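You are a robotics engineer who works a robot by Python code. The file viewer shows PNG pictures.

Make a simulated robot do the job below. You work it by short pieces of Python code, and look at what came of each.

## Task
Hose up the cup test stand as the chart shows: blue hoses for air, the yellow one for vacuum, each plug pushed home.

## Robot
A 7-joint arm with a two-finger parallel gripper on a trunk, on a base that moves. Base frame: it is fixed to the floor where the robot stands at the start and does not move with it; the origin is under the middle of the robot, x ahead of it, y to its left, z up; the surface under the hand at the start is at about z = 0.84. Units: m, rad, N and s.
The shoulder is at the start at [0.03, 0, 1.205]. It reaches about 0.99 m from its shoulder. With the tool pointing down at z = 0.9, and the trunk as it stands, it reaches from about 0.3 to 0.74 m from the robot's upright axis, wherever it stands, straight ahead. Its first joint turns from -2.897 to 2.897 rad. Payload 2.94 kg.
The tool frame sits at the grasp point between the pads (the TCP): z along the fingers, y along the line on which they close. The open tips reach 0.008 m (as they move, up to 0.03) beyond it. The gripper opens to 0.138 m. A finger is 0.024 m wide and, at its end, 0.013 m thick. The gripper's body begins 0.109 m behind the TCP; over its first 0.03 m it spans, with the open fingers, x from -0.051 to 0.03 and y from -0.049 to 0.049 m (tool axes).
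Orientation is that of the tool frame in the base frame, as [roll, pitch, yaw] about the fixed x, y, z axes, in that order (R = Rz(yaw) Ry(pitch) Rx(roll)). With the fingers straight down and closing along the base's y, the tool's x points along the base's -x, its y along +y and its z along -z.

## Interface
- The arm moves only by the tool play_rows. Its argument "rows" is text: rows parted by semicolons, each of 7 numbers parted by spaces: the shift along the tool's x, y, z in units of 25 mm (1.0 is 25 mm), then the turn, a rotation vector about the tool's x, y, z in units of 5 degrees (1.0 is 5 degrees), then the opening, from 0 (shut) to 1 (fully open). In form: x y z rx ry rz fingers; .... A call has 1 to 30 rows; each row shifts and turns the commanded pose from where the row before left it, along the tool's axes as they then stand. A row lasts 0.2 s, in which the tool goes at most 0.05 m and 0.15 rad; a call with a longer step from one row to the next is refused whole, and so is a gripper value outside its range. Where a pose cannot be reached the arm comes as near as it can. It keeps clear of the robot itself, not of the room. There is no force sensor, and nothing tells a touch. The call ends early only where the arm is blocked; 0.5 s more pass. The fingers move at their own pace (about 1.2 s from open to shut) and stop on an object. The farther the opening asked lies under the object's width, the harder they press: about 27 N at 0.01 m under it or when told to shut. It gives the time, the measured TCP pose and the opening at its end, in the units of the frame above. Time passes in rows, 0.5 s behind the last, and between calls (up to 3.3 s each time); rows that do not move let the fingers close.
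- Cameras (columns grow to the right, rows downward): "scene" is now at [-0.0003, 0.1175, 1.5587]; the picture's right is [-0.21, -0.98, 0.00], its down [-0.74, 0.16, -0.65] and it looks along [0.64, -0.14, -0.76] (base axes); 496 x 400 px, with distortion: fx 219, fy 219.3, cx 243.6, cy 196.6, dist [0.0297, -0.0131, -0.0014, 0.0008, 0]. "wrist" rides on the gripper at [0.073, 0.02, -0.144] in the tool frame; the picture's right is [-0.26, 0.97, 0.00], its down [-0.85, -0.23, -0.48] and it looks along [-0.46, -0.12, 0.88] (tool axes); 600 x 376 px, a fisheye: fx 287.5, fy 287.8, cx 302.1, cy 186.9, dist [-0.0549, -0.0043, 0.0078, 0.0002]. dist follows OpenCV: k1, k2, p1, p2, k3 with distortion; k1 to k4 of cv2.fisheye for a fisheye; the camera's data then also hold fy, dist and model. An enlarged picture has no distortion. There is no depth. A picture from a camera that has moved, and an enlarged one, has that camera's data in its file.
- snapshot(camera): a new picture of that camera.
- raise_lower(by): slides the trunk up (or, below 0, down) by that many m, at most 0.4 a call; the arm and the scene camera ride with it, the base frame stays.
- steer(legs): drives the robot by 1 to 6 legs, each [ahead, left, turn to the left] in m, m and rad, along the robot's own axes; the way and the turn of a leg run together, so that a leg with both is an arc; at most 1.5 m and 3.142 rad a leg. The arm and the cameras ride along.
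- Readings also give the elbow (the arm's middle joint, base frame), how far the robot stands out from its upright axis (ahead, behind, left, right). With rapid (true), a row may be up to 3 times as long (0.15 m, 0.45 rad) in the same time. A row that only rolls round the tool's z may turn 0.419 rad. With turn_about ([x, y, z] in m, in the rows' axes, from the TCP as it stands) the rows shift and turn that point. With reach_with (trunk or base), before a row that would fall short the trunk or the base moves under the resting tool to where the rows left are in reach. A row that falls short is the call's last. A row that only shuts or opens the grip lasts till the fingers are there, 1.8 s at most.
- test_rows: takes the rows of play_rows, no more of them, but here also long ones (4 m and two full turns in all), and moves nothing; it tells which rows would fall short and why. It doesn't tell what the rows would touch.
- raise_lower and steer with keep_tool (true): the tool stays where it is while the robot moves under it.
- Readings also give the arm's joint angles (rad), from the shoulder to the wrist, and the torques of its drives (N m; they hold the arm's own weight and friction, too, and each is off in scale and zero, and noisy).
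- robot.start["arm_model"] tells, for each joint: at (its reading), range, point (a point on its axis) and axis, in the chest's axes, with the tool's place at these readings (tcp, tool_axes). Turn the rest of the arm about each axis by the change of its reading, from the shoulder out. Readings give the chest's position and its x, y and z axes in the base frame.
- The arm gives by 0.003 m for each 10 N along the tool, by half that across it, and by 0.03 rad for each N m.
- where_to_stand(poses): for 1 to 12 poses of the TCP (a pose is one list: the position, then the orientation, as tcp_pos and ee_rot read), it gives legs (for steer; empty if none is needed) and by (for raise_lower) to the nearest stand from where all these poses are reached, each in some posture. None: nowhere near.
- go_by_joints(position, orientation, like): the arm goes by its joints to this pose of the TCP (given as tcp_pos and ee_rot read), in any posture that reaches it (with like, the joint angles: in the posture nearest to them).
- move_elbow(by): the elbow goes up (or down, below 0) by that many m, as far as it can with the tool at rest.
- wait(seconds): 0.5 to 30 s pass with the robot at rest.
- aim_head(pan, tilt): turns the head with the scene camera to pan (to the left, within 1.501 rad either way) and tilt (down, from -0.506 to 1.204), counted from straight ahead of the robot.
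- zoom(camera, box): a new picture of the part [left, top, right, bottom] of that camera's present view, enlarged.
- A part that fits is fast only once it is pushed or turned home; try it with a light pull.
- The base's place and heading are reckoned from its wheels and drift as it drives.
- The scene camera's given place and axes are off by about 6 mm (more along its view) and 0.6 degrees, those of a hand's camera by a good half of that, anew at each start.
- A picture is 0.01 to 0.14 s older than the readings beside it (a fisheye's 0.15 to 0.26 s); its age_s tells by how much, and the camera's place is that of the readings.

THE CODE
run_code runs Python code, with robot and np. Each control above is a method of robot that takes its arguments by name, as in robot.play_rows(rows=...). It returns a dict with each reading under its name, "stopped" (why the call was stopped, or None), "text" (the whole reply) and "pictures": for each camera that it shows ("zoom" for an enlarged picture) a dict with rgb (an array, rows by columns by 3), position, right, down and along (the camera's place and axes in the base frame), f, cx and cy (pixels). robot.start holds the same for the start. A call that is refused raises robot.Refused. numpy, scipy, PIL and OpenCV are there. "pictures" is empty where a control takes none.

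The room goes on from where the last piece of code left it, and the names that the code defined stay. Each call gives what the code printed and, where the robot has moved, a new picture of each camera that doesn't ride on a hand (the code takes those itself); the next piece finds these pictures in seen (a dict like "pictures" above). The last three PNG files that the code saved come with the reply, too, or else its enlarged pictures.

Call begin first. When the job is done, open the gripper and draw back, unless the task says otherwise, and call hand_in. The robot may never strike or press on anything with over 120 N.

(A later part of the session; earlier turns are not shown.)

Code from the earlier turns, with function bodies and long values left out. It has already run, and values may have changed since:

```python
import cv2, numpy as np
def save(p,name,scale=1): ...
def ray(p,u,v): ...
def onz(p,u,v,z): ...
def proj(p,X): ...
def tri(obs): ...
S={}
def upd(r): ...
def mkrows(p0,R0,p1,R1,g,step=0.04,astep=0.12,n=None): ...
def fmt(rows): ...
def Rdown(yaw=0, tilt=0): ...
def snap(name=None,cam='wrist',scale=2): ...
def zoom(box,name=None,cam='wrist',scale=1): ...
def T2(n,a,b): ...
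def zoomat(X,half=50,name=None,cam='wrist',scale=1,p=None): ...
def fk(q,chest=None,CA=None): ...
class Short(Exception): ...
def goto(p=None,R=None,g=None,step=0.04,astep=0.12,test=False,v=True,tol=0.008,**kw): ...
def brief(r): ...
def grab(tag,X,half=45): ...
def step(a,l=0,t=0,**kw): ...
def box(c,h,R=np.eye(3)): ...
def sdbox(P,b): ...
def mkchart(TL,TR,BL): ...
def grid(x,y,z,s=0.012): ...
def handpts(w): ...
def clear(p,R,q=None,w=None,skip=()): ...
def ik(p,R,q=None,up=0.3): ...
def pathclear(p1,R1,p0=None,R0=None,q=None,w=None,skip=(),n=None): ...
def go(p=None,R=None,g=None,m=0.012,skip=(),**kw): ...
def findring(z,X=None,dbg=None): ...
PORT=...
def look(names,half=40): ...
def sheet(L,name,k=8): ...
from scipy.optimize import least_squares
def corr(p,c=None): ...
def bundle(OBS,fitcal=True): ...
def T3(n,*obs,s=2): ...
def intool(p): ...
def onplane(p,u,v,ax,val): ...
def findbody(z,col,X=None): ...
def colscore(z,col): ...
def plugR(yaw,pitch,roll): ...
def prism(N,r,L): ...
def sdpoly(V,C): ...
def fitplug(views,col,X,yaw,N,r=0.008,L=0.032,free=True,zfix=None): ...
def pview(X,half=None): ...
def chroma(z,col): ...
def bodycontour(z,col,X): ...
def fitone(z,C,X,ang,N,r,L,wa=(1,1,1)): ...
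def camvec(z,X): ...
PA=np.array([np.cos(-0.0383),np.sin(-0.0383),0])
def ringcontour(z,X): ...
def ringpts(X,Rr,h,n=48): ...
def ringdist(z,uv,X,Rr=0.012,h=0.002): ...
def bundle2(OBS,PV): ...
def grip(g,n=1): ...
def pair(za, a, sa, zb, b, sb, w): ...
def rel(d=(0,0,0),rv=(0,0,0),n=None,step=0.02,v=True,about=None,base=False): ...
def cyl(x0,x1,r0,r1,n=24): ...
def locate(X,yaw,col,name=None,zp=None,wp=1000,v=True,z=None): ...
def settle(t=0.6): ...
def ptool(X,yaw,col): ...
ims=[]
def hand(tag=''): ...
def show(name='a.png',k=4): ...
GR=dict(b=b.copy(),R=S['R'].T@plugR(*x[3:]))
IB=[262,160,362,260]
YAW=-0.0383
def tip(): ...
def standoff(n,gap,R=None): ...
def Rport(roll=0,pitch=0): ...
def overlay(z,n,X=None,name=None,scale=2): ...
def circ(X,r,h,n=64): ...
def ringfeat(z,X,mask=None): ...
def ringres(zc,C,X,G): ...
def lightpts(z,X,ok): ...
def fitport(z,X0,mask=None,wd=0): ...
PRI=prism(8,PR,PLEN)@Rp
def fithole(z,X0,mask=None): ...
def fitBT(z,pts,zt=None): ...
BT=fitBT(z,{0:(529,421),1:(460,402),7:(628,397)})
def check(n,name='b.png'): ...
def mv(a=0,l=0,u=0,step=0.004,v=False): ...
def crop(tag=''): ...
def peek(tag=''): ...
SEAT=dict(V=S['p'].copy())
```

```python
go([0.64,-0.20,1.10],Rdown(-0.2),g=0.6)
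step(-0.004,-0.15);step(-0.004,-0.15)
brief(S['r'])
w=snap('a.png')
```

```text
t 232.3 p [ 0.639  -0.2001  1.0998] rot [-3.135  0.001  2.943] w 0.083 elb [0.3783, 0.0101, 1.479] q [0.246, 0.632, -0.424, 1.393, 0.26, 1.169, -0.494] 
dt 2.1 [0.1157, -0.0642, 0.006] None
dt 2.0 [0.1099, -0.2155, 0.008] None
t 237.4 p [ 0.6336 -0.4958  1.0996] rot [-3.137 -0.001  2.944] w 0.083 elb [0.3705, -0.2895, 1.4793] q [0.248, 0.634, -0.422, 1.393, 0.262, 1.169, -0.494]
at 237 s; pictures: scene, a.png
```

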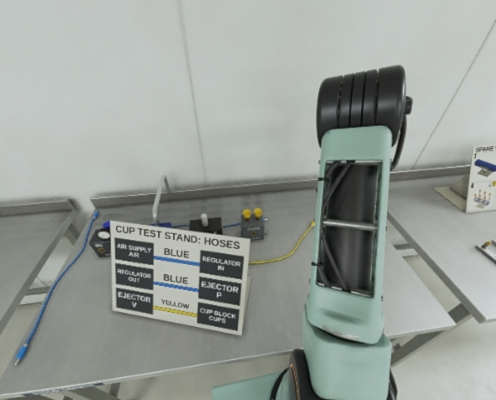

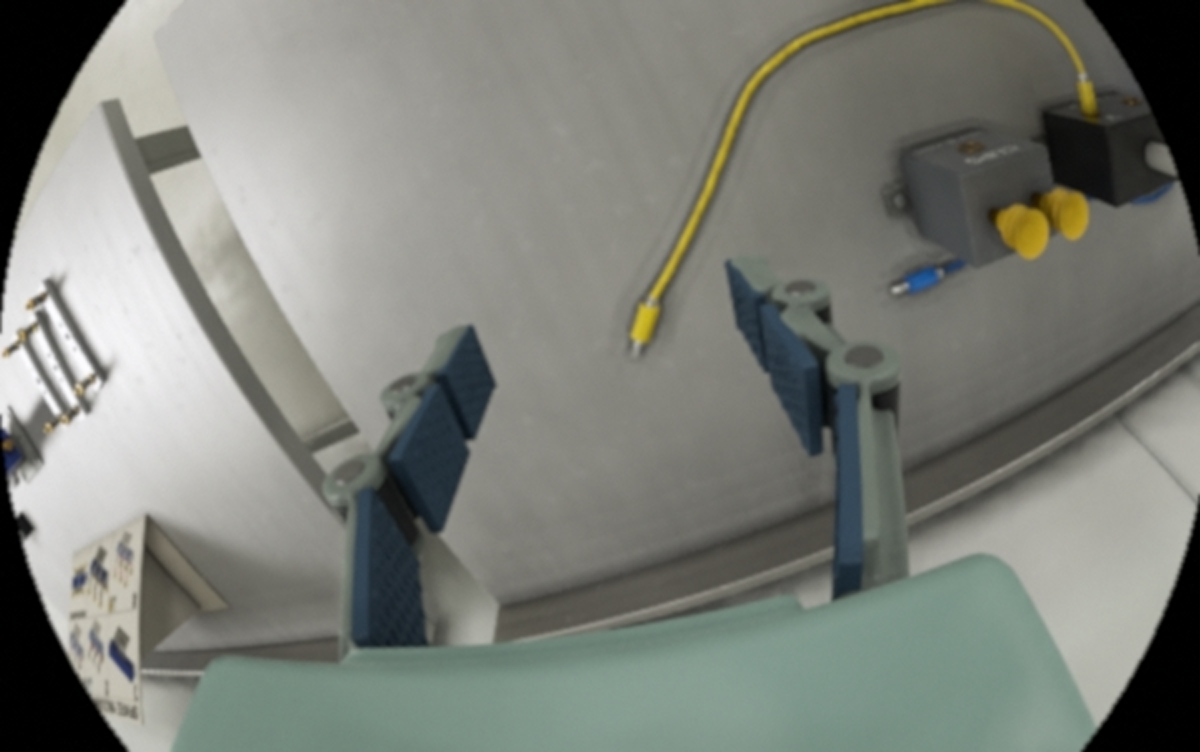

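```python
def hover(X,yaw,col,z=0.93,g=0.25,name='a.png',**kw):
    d=np.array([np.cos(yaw),np.sin(yaw),0])
    go(np.r_[(np.array(X)-0.006*d)[:2],z],Rdown(yaw),g=g,**kw);settle()
    x,Xz=locate(X,yaw,col,name);return x[:3],x[3]
def pick(X,yaw,col,g=0.22,off=-0.006,m=0.004,skip=()):
    d=np.array([np.cos(yaw),np.sin(yaw),0])
    go(np.r_[(np.array(X)+off*d)[:2],0.887],Rdown(yaw),g=g,m=m,skip=skip,step=0.02);settle()
    b,x=ptool(X,yaw,col);print(b,x)
    assert abs(b[1])<0.006 and abs(b[0]-off)<0.008 and 0.032<b[2]<0.048
    dy=(x[3]-(S['r']['ee_rot'][2]+np.pi)+np.pi)%(2*np.pi)-np.pi
    rel(b-[off,0.0006,0.0222],[0,0,-dy],step=0.008,v=False);settle()
    b,x=ptool(x[:3],x[3],col);print('before grip',b,x,S['p'])
    if b[2]>0.0245: rel([0,0,b[2]-0.023],v=False);settle();b,x=ptool(x[:3],x[3],col);print('before grip',b,x,S['p'])
    GR.update(b=b.copy(),R=S['R'].T@plugR(*x[3:]))
    grip(0.125);grip(0.085);grip(0.055);settle();hand('grip')
    rel([0,0,-0.006],step=0.003,v=False);rel([0,0,-0.012],step=0.006,v=False);settle();hand('up')
    z=zoom(IB);ims.append(cv2.resize(z['rgb'],(450,450)));S['z']=z;brief(S['r'])
X=onz(corr(w),645/2,324/2,0.848);Xh=onz(corr(w),690/2,235/2,0.848);yaw=np.arctan2(*(X-Xh)[1::-1]);print(X,yaw)
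X,yaw=hover(X,yaw,'y')
pick(X,yaw,'y');show('b.png')
```

```text
[ 0.7325 -0.5127  0.848 ] -0.8741861663225787
t 239.2 p [ 0.7276 -0.5096  0.9299] rot [-3.142 -0.001  2.267] w 0.035 elb [0.4663, -0.3163, 1.3308] q [0.26, 1.129, -0.457, 0.998, 0.464, 1.103, 0.194] 
plug [ 0.7319 -0.5133  0.8492 -0.7286  0.0001 -0.0204] e 0.23 on table [ 0.7319 -0.5132  0.8495] tool [-0.0055  0.001   0.0808]
t 240.8 p [ 0.7286 -0.5089  0.8862] rot [ 3.139 -0.002  2.409] w 0.0311 elb [0.4723, -0.3265, 1.3119] q [0.281, 1.19, -0.412, 0.991, 0.449, 1.038, 0.059] 
[-0.0064 -0.001   0.0397] [ 0.7322 -0.5137  0.8468 -0.7276  0.     -0.0032]
before grip [-0.0049 -0.0013  0.0239] [ 0.7307 -0.5142  0.8466 -0.727   0.     -0.0081] [ 0.7279 -0.51    0.8705]
t 247.5 p [ 0.7269 -0.5085  0.8884] rot [ 3.139 -0.002  2.415] w 0.0141 elb [0.4688, -0.3235, 1.3117] q [0.283, 1.187, -0.407, 0.995, 0.442, 1.038, 0.054]
at 248 s; pictures: scene, a.png, b.png
```

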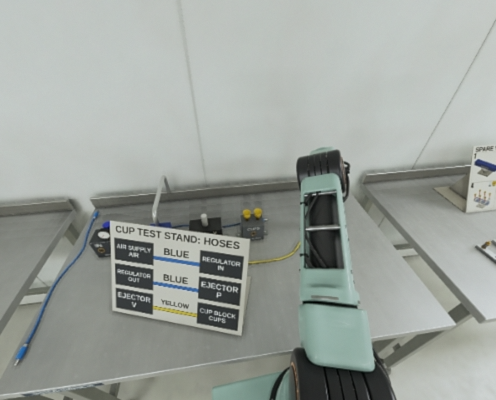

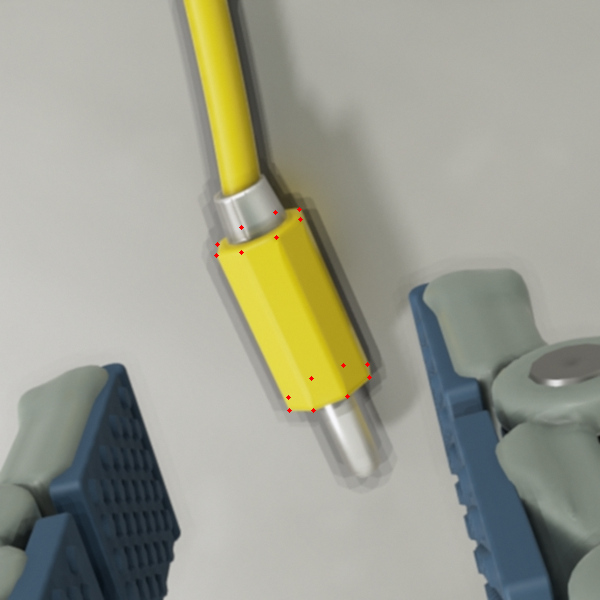

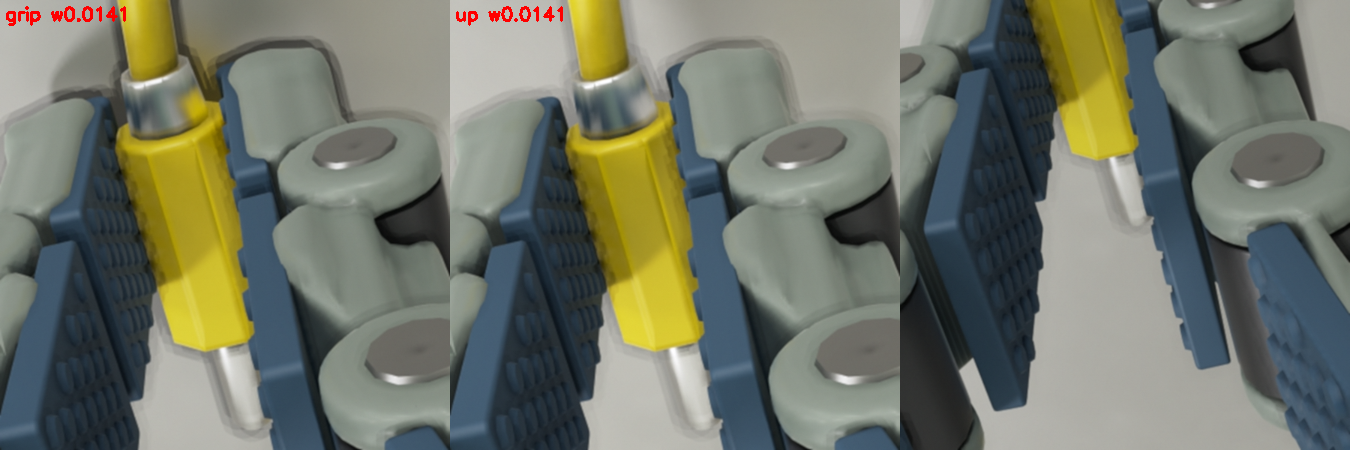

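```python
PORT0={k:v.copy() for k,v in PORT.items()}
def sight(names):
    out={}
    w=snap()
    for n in names:
        u,v=proj(w,PORT[n])[0]
        if not(45<u<555 and 30<v<315): continue
        z=zoomat(PORT[n],45,p=w);f=findring(z,PORT[n])
        if f:
            X=onz(corr(z),*f['c'],0.8865);out[n]=X;print(n,X,'vs map mm',np.round((X-PORT[n])*1000,1));c=f['crop'].copy();cv2.putText(c,n,(3,15),0,0.5,(255,255,255),1);ims.append(cv2.resize(c,(450,450)))
    return out
go([0.70,-0.49,0.925],Rdown(-0.7),step=0.02)
go([0.60,-0.38,0.93],Rdown(-0.35),step=0.02,astep=0.08)
go([0.61,-0.29,0.92],Rdown(-0.1),step=0.02,astep=0.08);settle()
sight(['CUPS','P']);w=snap('a.png')
go([0.61,-0.232,0.915],Rdown(YAW),step=0.02,astep=0.08);settle()
sight(['CUPS','P']);w=snap('c.png');show('b.png')
```

```text
t 248.6 p [ 0.702  -0.4913  0.9247] rot [ 3.141 -0.004  2.442] w 0.0141 elb [0.4569, -0.2985, 1.3647] q [0.22, 1.04, -0.443, 1.204, 0.457, 0.995, -0.012] 
t 250.6 p [ 0.5968 -0.3805  0.9306] rot [-3.135 -0.003  2.792] w 0.0141 elb [0.4003, -0.2426, 1.4582] q [0.066, 0.71, -0.36, 1.838, 0.37, 0.661, -0.284] 
t 252.1 p [ 0.6115 -0.2902  0.9194] rot [3.138 0.006 3.045] w 0.0141 elb [0.4004, -0.2114, 1.4598] q [-0.054, 0.705, -0.274, 1.876, 0.323, 0.599, -0.321] 
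CUPS [ 0.6904 -0.2304  0.8865] vs map mm [1.4 1.6 0. ]
t 253.7 p [ 0.6109 -0.2314  0.9139] rot [-3.136  0.002  3.1  ] w 0.0141 elb [0.3959, -0.1782, 1.4608] q [-0.176, 0.702, -0.265, 1.899, 0.304, 0.579, -0.234] 
CUPS [ 0.6888 -0.2316  0.8865] vs map mm [-0.2  0.4  0. ]
P [ 0.6972 -0.0071  0.8865] vs map mm [-1.8 -0.   0. ]
at 254 s; pictures: scene, a.png, c.png, b.png
```

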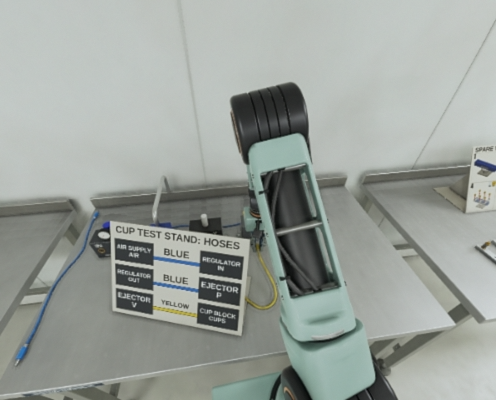

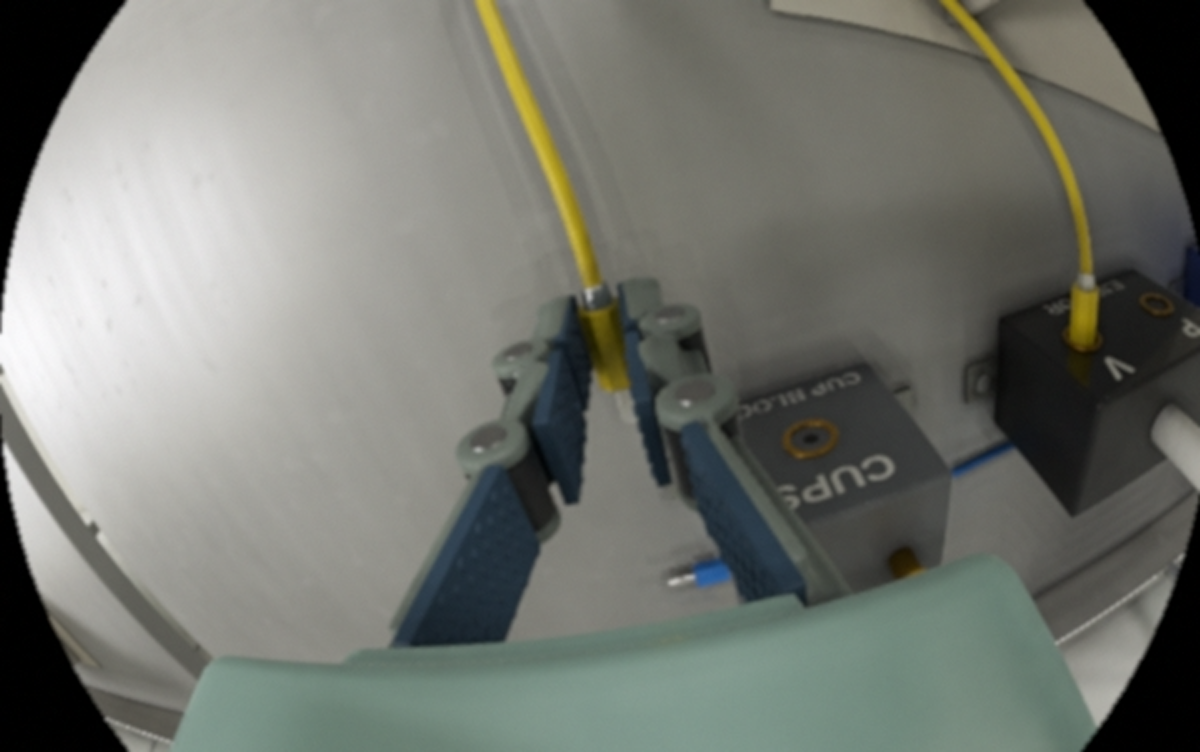

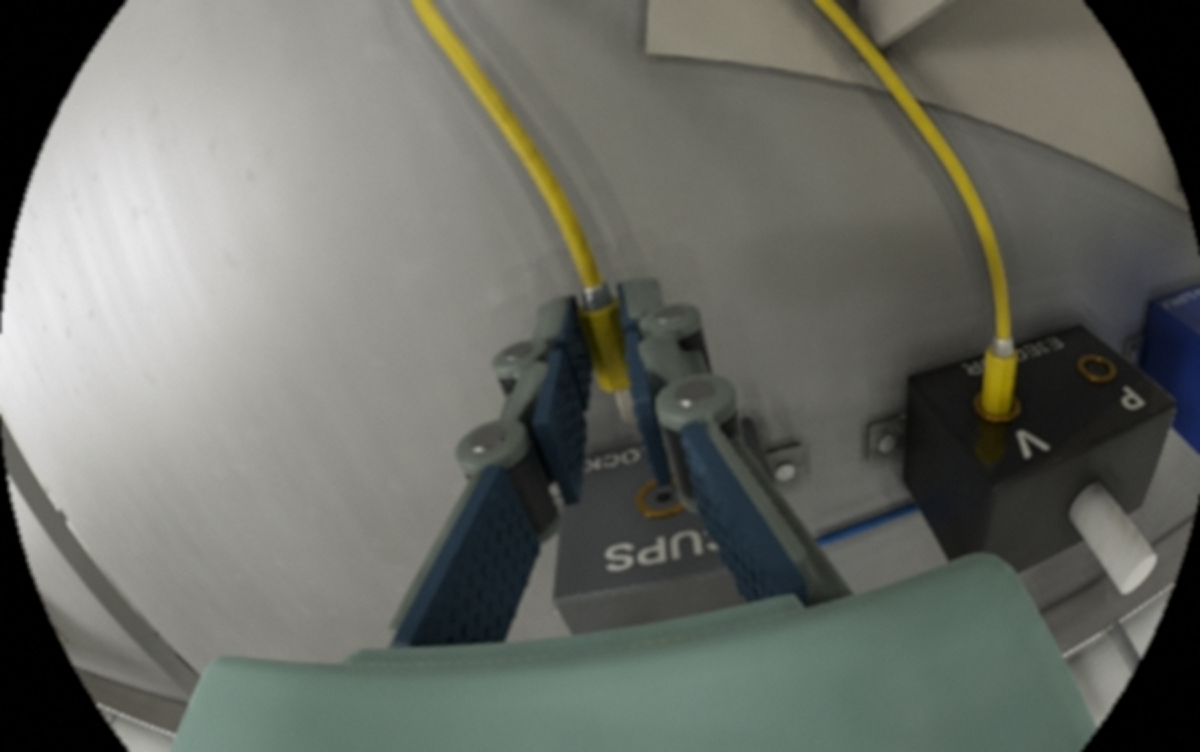

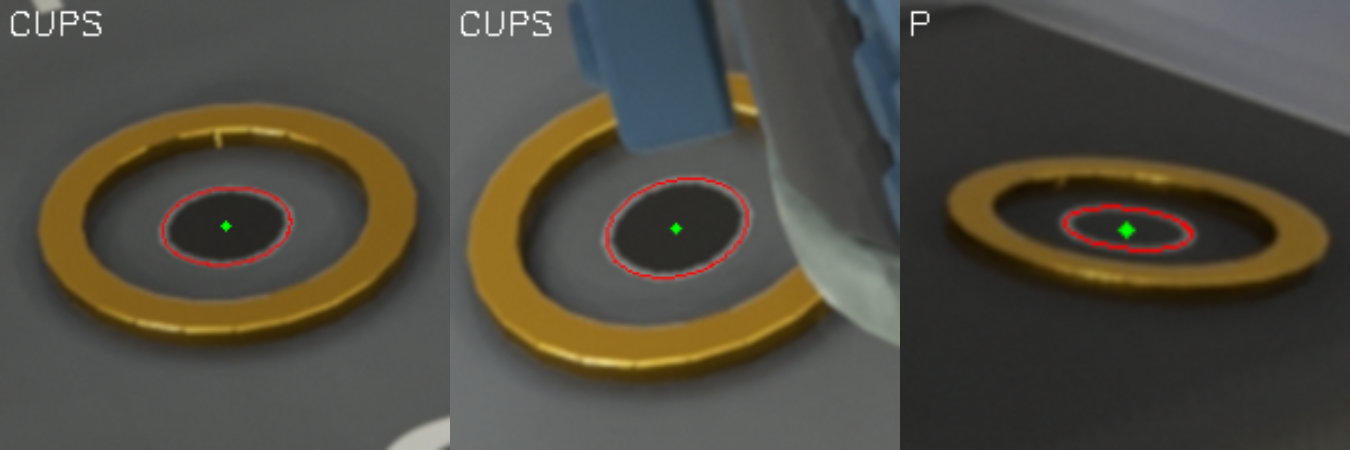

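```python
PORT['CUPS']=np.array([0.6896,-0.231,0.8865])
def autoBT(col,z=None):
    z=z or zoom(IB);sc=chroma(z,col);zt=intool(z)
    hi=cv2.dilate(sc,np.ones((9,9),np.uint8));lo=cv2.erode(sc,np.ones((9,9),np.uint8))
    nrm=np.where(hi-lo>35,(sc-lo)/(hi-lo+1e-6),(sc>55)*1.)*(hi>60)
    big=cv2.resize(nrm.astype(np.float32),None,fx=3,fy=3)
    C=(np.vstack([c[:,0] for c in cv2.findContours((big>0.5).astype(np.uint8),cv2.RETR_EXTERNAL,cv2.CHAIN_APPROX_NONE)[0] if len(c)>300])+0.5)/3-0.5
    poly=np.array([(212,160),(290,160),(304,190),(310,235),(212,235)],np.float32)
    C=C[[cv2.pointPolygonTest(poly,(float(u),float(v)),False)>0 for u,v in C]][::2]
    s=least_squares(lambda b:sdpoly(proj(zt,PRI+[b[0],b[1],BT[2]]),C)+0.17,BT[:2],x_scale=1e-3,loss='soft_l1',f_scale=0.5)
    print('BT',s.x,'e %.2f'%np.median(np.abs(s.fun)),len(C));return np.r_[s.x,BT[2]]
BT=autoBT('y')
go(standoff('CUPS',0.014),Rdown(YAW),step=0.01);settle()
d=check('CUPS',None);crop('14')
mv(d[0]-0.005,d[1],d[2]);d=check('CUPS','b.png');crop('5')
show('a.png')
```

```text
BT [-0.0062  0.0004] e 0.20 179
t 255.5 p [ 0.6385 -0.2296  0.9098] rot [ 3.14  -0.001  3.108] w 0.0141 elb [0.4101, -0.1778, 1.4435] q [-0.176, 0.764, -0.278, 1.787, 0.332, 0.637, -0.255] 
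CUPS hole [ 0.6883 -0.2317  0.8857] e 0.78 to go (along,left,up) mm [15.7 -0.3 -0.6] w 0.0141 tq [0.2, -17.47, -2.17, -4.18, 0.14, 0.11, -0.03]
CUPS hole [ 0.6906 -0.232   0.8873] e 0.76 to go (along,left,up) mm [ 3.7 -0.1  2. ] w 0.0141 tq [0.29, -17.81, -2.22, -4.28, 0.15, 0.1, 0.0]
at 258 s; pictures: scene, b.png, a.png
```

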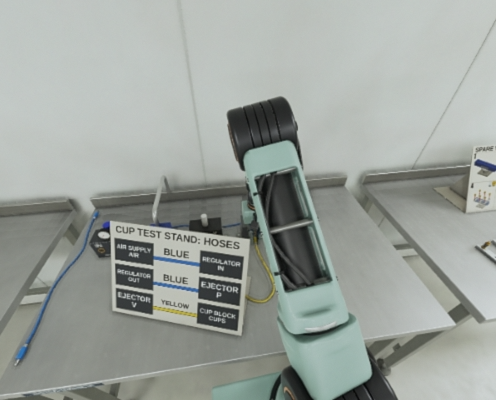

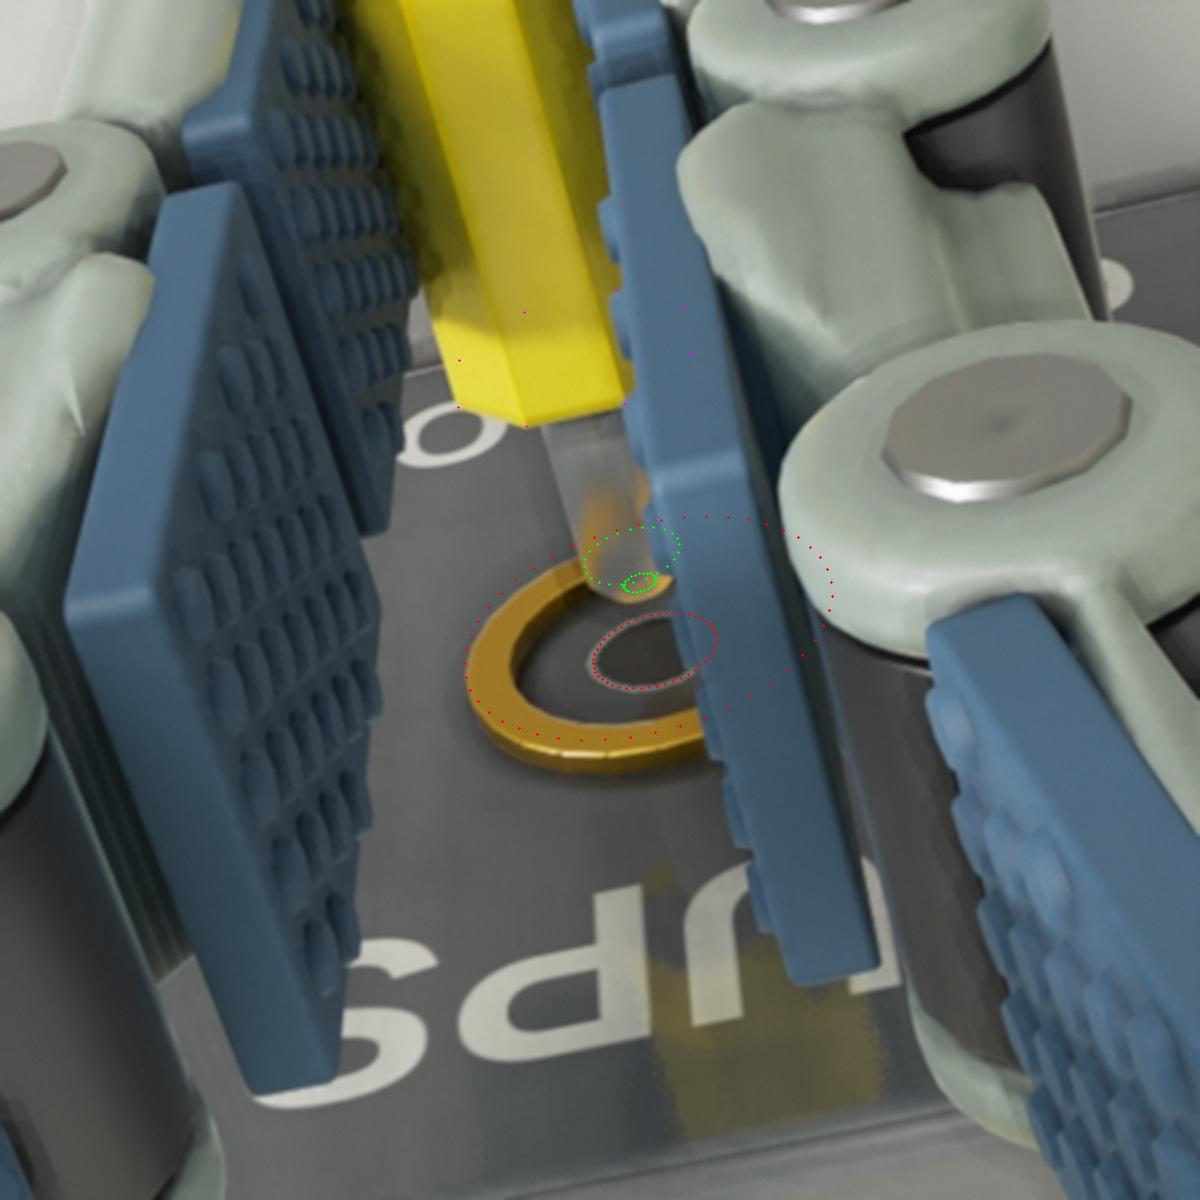

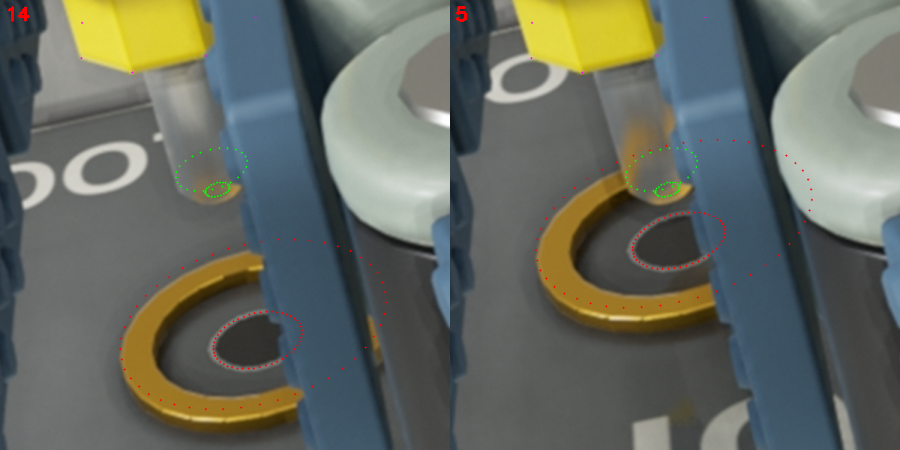

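```python
mv(0.0015,0,0.001);d=check('CUPS',None);crop('1')
mv(0.002,0.6*d[1],0.4*d[2]);d=check('CUPS',None);crop('2')
mv(0.002);peek('3')
mv(0.003);peek('4')
mv(0.003);peek('5')
mv(0.003);peek('6')
show('a.png',3)
```

```text
CUPS hole [ 0.6885 -0.2314  0.8859] e 0.77 to go (along,left,up) mm [ 3. -1. -0.] w 0.0141 tq [0.32, -17.89, -2.02, -4.4, 0.12, 0.1, -0.03]
CUPS hole [ 0.689  -0.2327  0.8863] e 0.67 to go (along,left,up) mm [0.9 0.2 0.4] w 0.0141 tq [0.35, -17.73, -2.1, -4.32, 0.11, 0.11, -0.01]
3 p [ 0.6549 -0.2316  0.9089] rot [3.14, 0.001, 3.108] w 0.0141 tq [0.18, -17.93, -1.94, -4.4, 0.13, 0.14, -0.02]
4 p [ 0.6578 -0.2309  0.9091] rot [3.14, -0.001, 3.11] w 0.0141 tq [1.17, -18.48, -3.19, -5.2, -0.07, -0.19, 0.0]
5 p [ 0.6589 -0.2313  0.9084] rot [3.14, -0.002, 3.11] w 0.0141 tq [1.1, -18.86, -3.18, -6.22, 0.05, -0.97, 0.04]
6 p [ 0.6613 -0.2323  0.9087] rot [3.136, -0.006, 3.11] w 0.0141 tq [1.27, -19.38, -3.41, -6.27, -0.01, -0.96, 0.01]
at 265 s; pictures: scene, a.png
```

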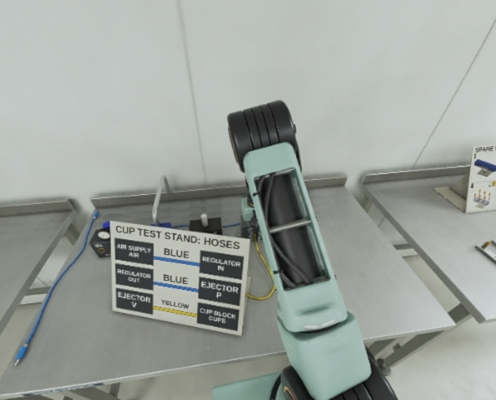

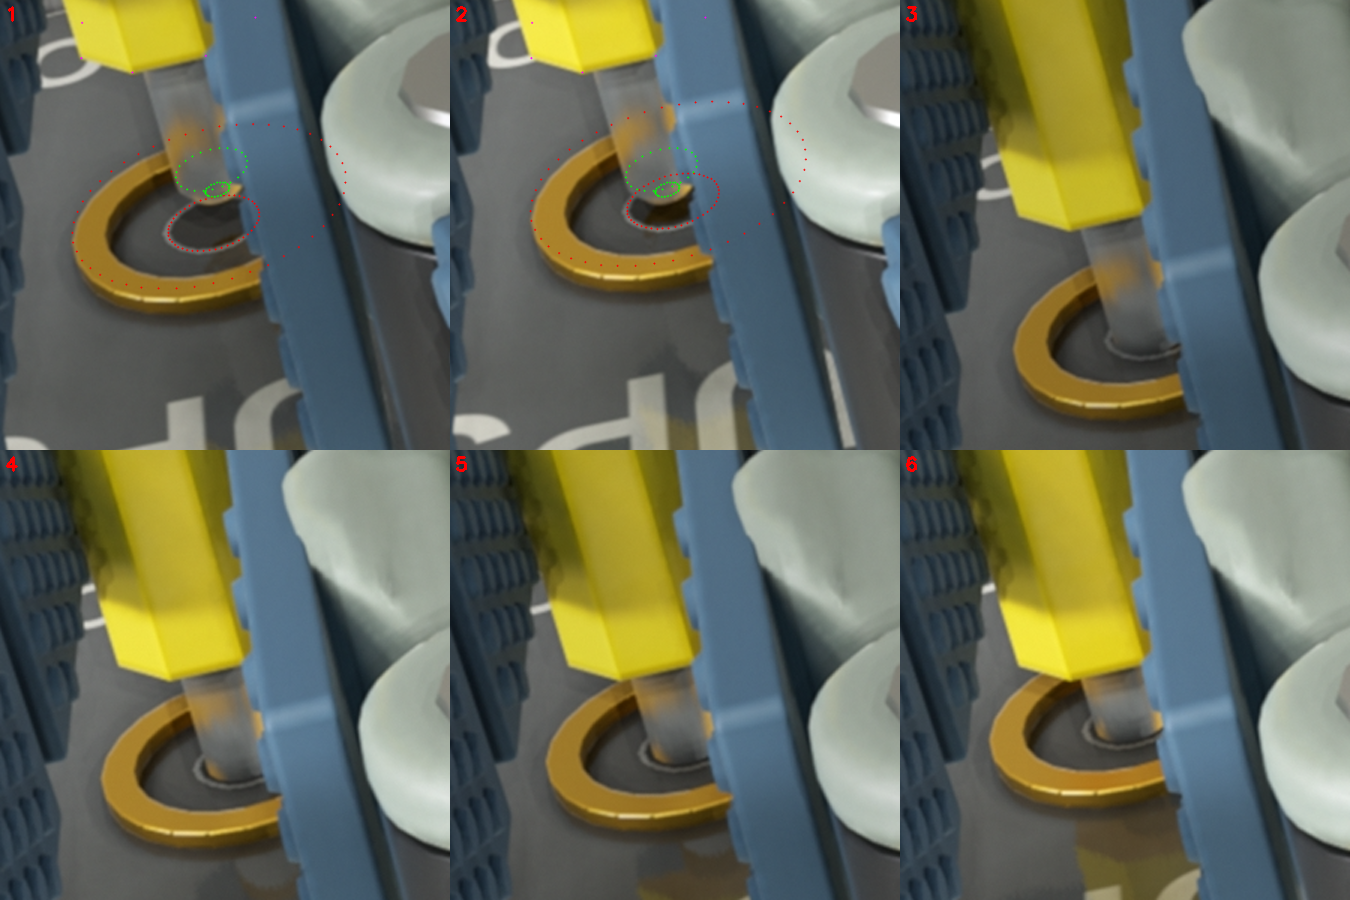

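```python
mv(0.003);peek('7')
grip(0.02);settle()
for i in range(4):
    mv(0.003);peek(str(8+i))
show('a.png',3)
```

```text
7 p [ 0.6637 -0.2309  0.9083] rot [3.137, -0.008, 3.112] w 0.0141 tq [1.52, -19.77, -3.38, -7.02, 0.05, -1.23, 0.04]
8 p [ 0.6656 -0.2323  0.9085] rot [3.137, -0.008, 3.105] w 0.0141 tq [1.42, -19.87, -3.57, -8.17, 0.18, -2.15, 0.03]
9 p [ 0.6677 -0.2305  0.9086] rot [3.136, -0.017, 3.109] w 0.0141 tq [1.64, -20.71, -3.66, -10.34, 0.34, -3.38, 0.04]
10 p [ 0.6709 -0.2326  0.9097] rot [3.139, -0.016, 3.107] w 0.0141 tq [0.9, -20.62, -3.2, -9.29, 0.33, -2.7, 0.01]
11 p [ 0.671  -0.2326  0.9099] rot [3.138, -0.021, 3.107] w 0.0141 tq [1.09, -22.0, -3.45, -11.69, 0.55, -3.81, -0.05]
at 272 s; pictures: scene, a.png
```

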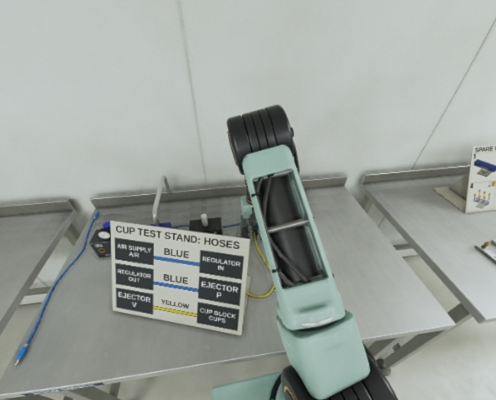

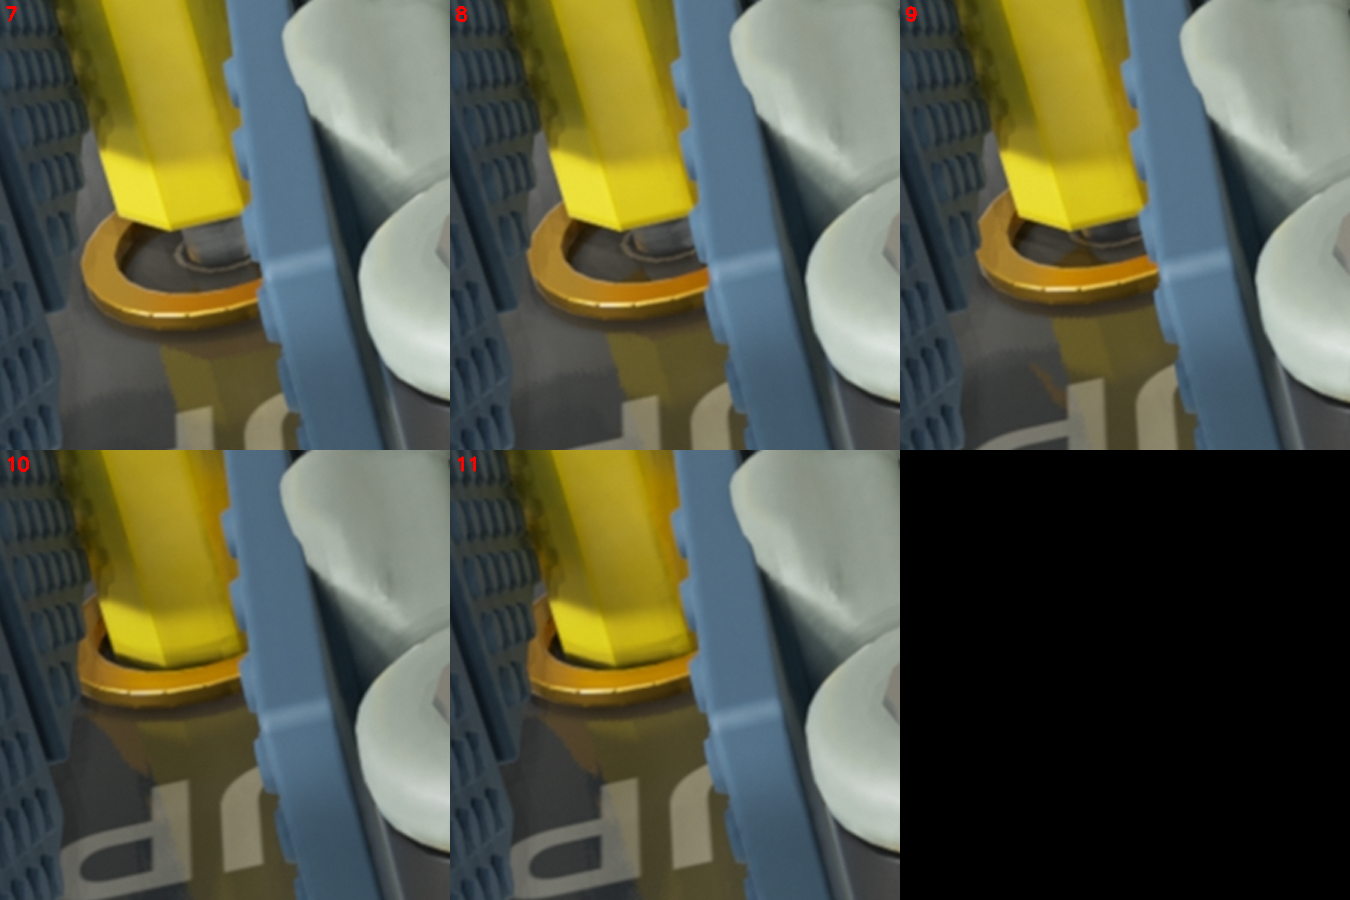

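```python
def tug(back):
    mv(-back);peek('relax');p0=S['p'].copy()
    mv(-0.005);peek('pull5');dp=(S['p']-p0)@PA
    mv(0.005);peek('back');print('moved under pull mm %.1f'%(dp*1000));return dp
dp=tug(0.0085)
assert abs(dp)<0.002
SEAT['CUPS']=S['p'].copy()
grip(0.25);settle()
go(S['p']+[-0.005,0,0.03],m=0.002,step=0.015);settle()
z=zoomat(PORT['CUPS']-PA*0.01,45);ims.append(cv2.resize(z['rgb'],(450,450)));show('a.png')
go([0.66,-0.24,1.05],Rdown(0),m=0.008,g=0.6)
go([0.76,-0.30,1.05],Rdown(0))
w=snap('b.png')
```

```text
relax p [ 0.6707 -0.2326  0.9095] rot [3.137, -0.009, 3.108] w 0.0141 tq [1.06, -19.13, -2.9, -5.93, 0.03, -0.69, 0.0]
pull5 p [ 0.6699 -0.2322  0.908 ] rot [3.139, 0.005, 3.106] w 0.0141 tq [0.95, -17.47, -2.86, -1.11, -0.47, 2.24, 0.03]
back p [ 0.6701 -0.2322  0.9083] rot [3.139, -0.005, 3.105] w 0.0141 tq [0.57, -19.36, -2.44, -5.16, 0.07, 0.14, 0.01]
moved under pull mm -0.8
t 278.2 p [ 0.6653 -0.2314  0.9386] rot [ 3.139 -0.005  3.105] w 0.0347 elb [0.4081, -0.1789, 1.4438] q [-0.18, 0.757, -0.293, 1.681, 0.3, 0.752, -0.216] 
t 280.0 p [ 0.6578 -0.2397  1.0483] rot [3.141 0.005 3.137] w 0.0825 elb [0.3576, -0.1837, 1.4958] q [-0.195, 0.559, -0.335, 1.663, 0.218, 0.953, -0.206] 
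t 281.1 p [ 0.7631 -0.2992  1.0534] rot [ 3.137 -0.009 -3.138] w 0.0825 elb [0.4392, -0.2213, 1.4185] q [-0.017, 0.862, -0.305, 1.101, 0.248, 1.22, -0.271]
at 281 s; pictures: scene, a.png, b.png
```

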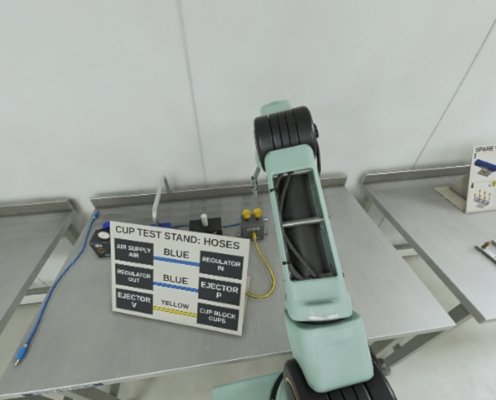

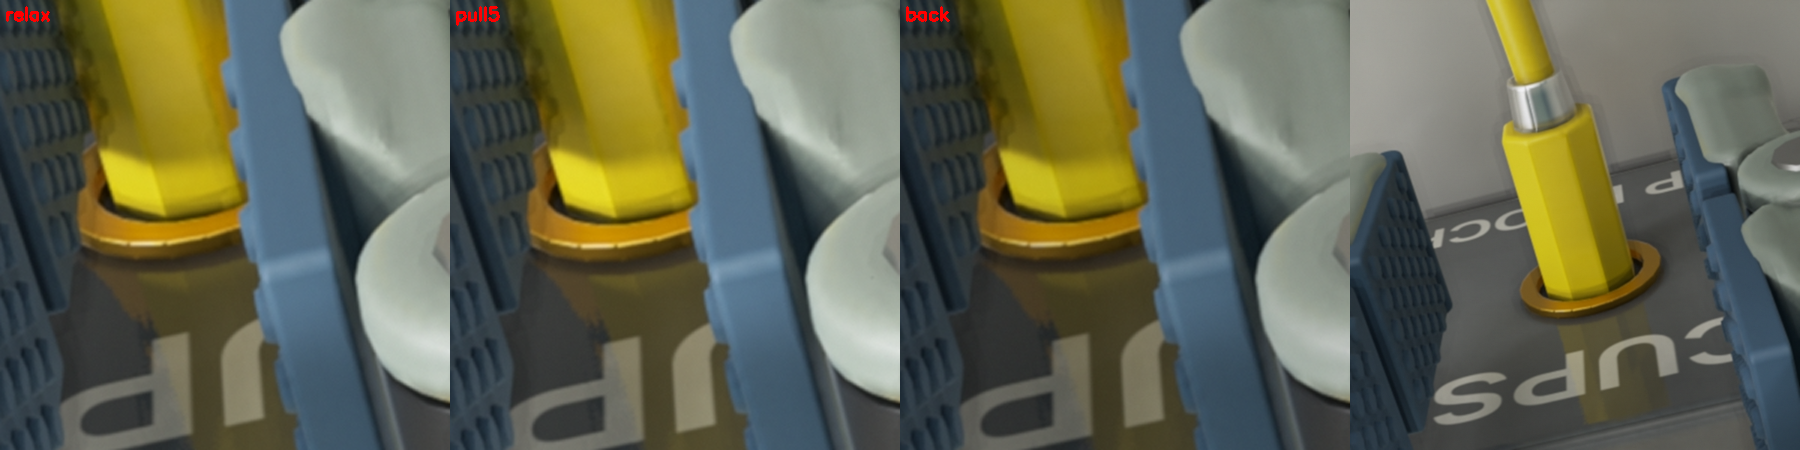

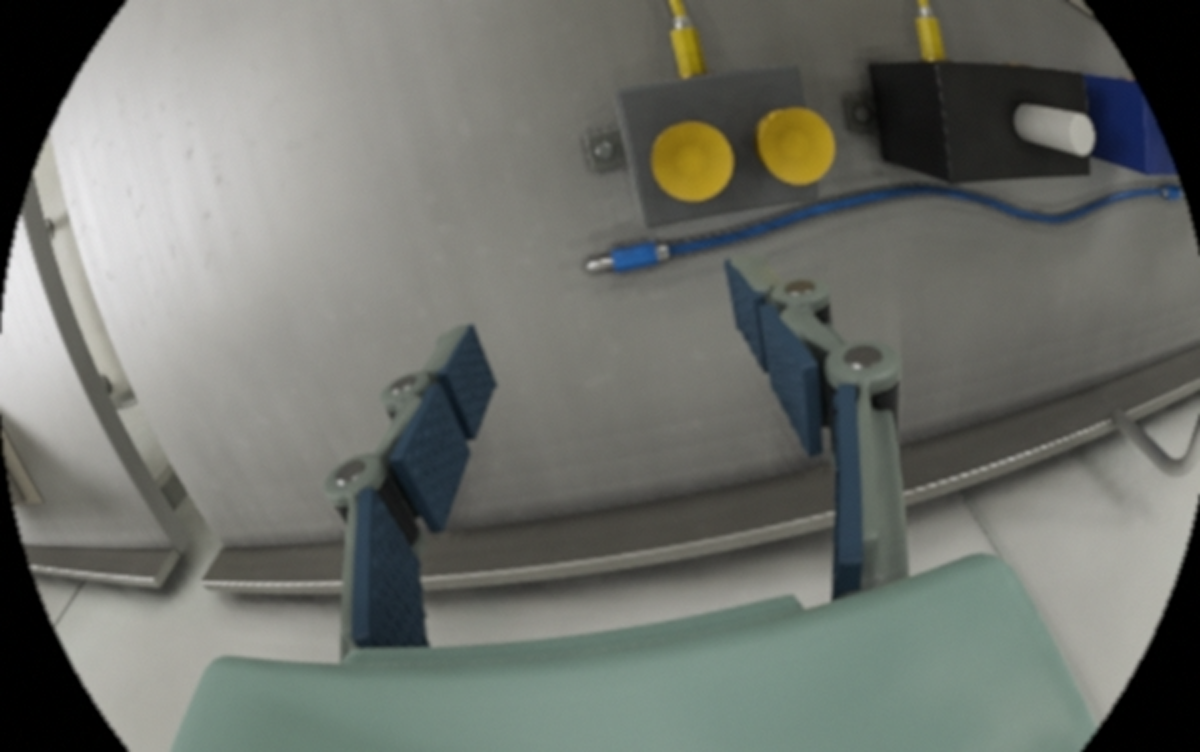

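```python
go([0.70,-0.25,1.22],Rdown(0),g=0.1)
go([0.45,0.03,1.22],Rdown(0))
upd(robot.aim_head(pan=0.3,tilt=0.55))
HV=[]
def handview():
    settle();z=zoomat(S['p']+S['R']@[0.01,0,-0.13],75,cam='scene');HV.append(dict(z=z,p=S['p'].copy(),R=S['R'].copy()))
    im=cv2.resize(z['rgb'],None,fx=1.5,fy=1.5,interpolation=cv2.INTER_CUBIC)
    B=np.array([[x,y,zz] for x in(-.051,.03) for y in(-.052,.052) for zz in(-.17,-.109)])
    uv=proj(z,B@S['R'].T+S['p'])*1.5
    for i in range(8):
        for j in range(i):
            if bin(i^j).count('1')==1: cv2.line(im,tuple(uv[i].astype(int)),tuple(uv[j].astype(int)),(255,0,0),1)
    c=S['p']+S['R']@[0.079,0.0215,-0.156];u=proj(z,c)[0]*1.5;cv2.circle(im,tuple(u.astype(int)),int(0.026*z['f']*1.5/((c-z['position'])@z['along'])),(255,0,0),1)
    u=proj(z,S['p']+S['R']@[0.071,0.0203,-0.1464])[0]*1.5;cv2.circle(im,tuple(u.astype(int)),3,(0,255,0),-1)
    return im
a=handview()
go(R=Rdown(1.6));b=handview()
go(R=Rdown(-1.4));c=handview()
save(a,'a.png');save(b,'b.png');save(c,'c.png')
```

```text
t 282.6 p [ 0.7003 -0.2489  1.2194] rot [-3.135  0.001 -3.136] w 0.0138 elb [0.3517, -0.195, 1.4977] q [-0.161, 0.536, -0.367, 1.185, 0.182, 1.447, -0.176] 
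t 285.1 p [0.4491 0.0299 1.2182] rot [-3.139  0.007  3.137] w 0.0138 elb [0.181, -0.1853, 1.5641] q [-0.752, 0.045, -0.08, 1.834, -0.005, 1.258, 0.688] 
t 290.3 p [0.4499 0.0289 1.2172] rot [ 3.141  0.    -1.544] w 0.0138 elb [0.1812, -0.1832, 1.5644] q [-0.684, 0.049, -0.014, 1.834, -0.002, 1.26, -0.922] 
t 296.3 p [0.4483 0.0306 1.2167] rot [-3.139  0.004  1.746] w 0.0138 elb [0.1811, -0.1824, 1.566] q [-0.714, 0.049, -0.044, 1.831, 0.0, 1.264, 2.075]
at 297 s; pictures: scene, a.png, b.png, c.png
```

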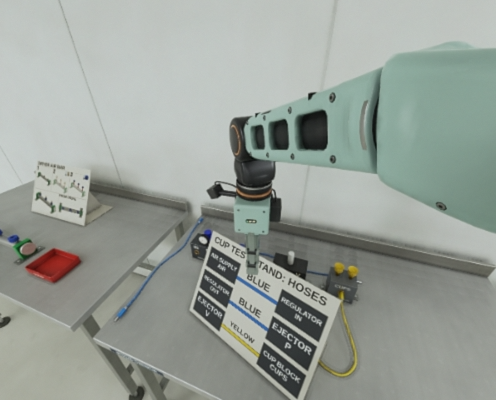

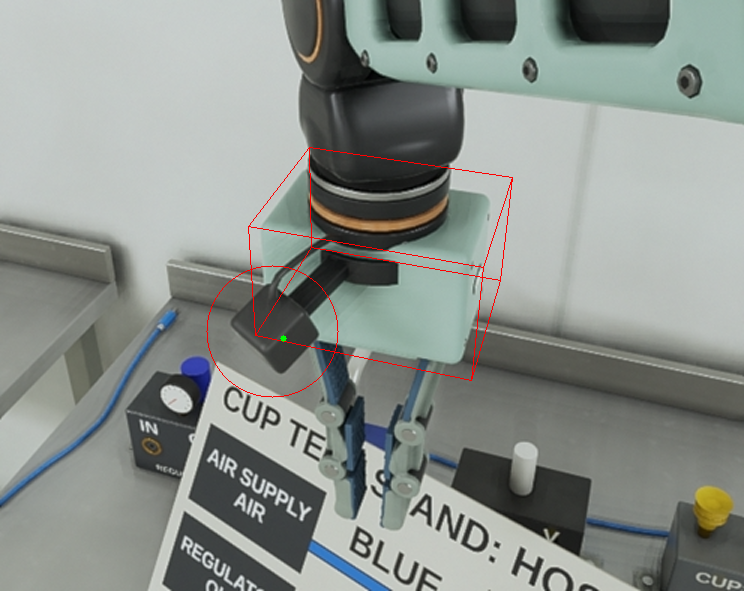

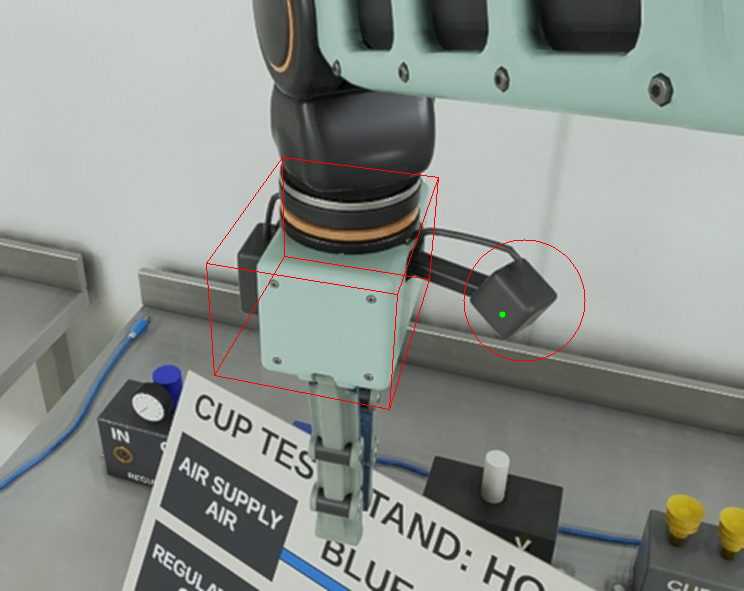

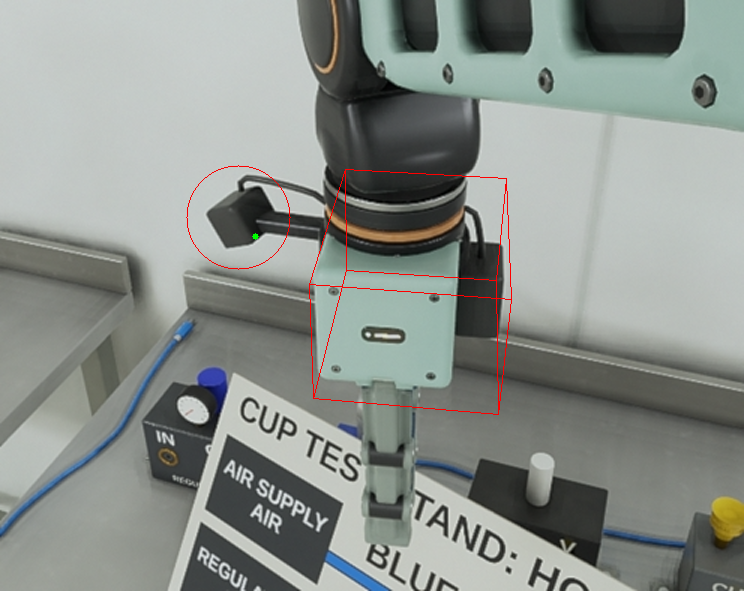

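```python
def handpts(w):
    tip=0.03 if w<0.06 else 0.02
    F=[]
    for s in(1,-1):
        F.append(grid((-.012,.012),(s*w/2,s*(w/2+.013)),(0,tip)))
        F.append(grid((-.014,.014),(s*w/2,s*(w/2+.022)),(-0.05,0)))
        F.append(grid((-.014,.014),(s*w/2,s*max(w/2+.026,0.04)),(-0.109,-0.05)))
    return dict(fing=(np.vstack(F),0),body=(np.vstack([grid((-.031,.031),(-.05,.05),(-.17,-.109)),grid((-.051,-.03),(-.03,.03),(-.17,-.115))]),0),
      cam=(np.array([[0.078,0.0215,-0.157]]),0.021),brk=(np.linspace([0.03,0.008,-0.165],[0.075,0.02,-0.165],6),0.014),wr=(np.array([[0,0,z] for z in np.arange(-.272,-.16,.012)]),0.04))
go([0.45,0.05,1.22],Rdown(0),g=0.25)
upd(robot.aim_head(pan=0.0,tilt=0.75))
step(0.004,0.16);step(0.002,0.16)
go([0.42,0.46,1.15],Rdown(0));go([0.40,0.48,0.96],Rdown(0));settle()
w=snap('a.png')
```

```text
t 299.6 p [0.4508 0.049  1.2215] rot [-3.141 -0.002 -3.139] w 0.0347 elb [0.1925, -0.1765, 1.5628] q [-0.668, 0.086, 0.037, 1.78, -0.002, 1.278, 0.712] 
dt 2.2 [0.1105, -0.0557, 0.013] None
dt 2.1 [0.1187, 0.1023, 0.007] None
t 307.3 p [0.4195 0.4612 1.1506] rot [-3.138 -0.002  3.137] w 0.0347 elb [0.2289, 0.1936, 1.5473] q [-0.806, 0.253, 0.129, 1.775, -0.037, 1.121, 0.956] 
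t 308.7 p [0.4009 0.4766 0.9585] rot [ 3.14   0.004 -3.136] w 0.0347 elb [0.2839, 0.2737, 1.4926] q [-0.878, 0.56, 0.112, 1.955, -0.103, 0.627, 1.058]
at 309 s; pictures: scene, a.png
```

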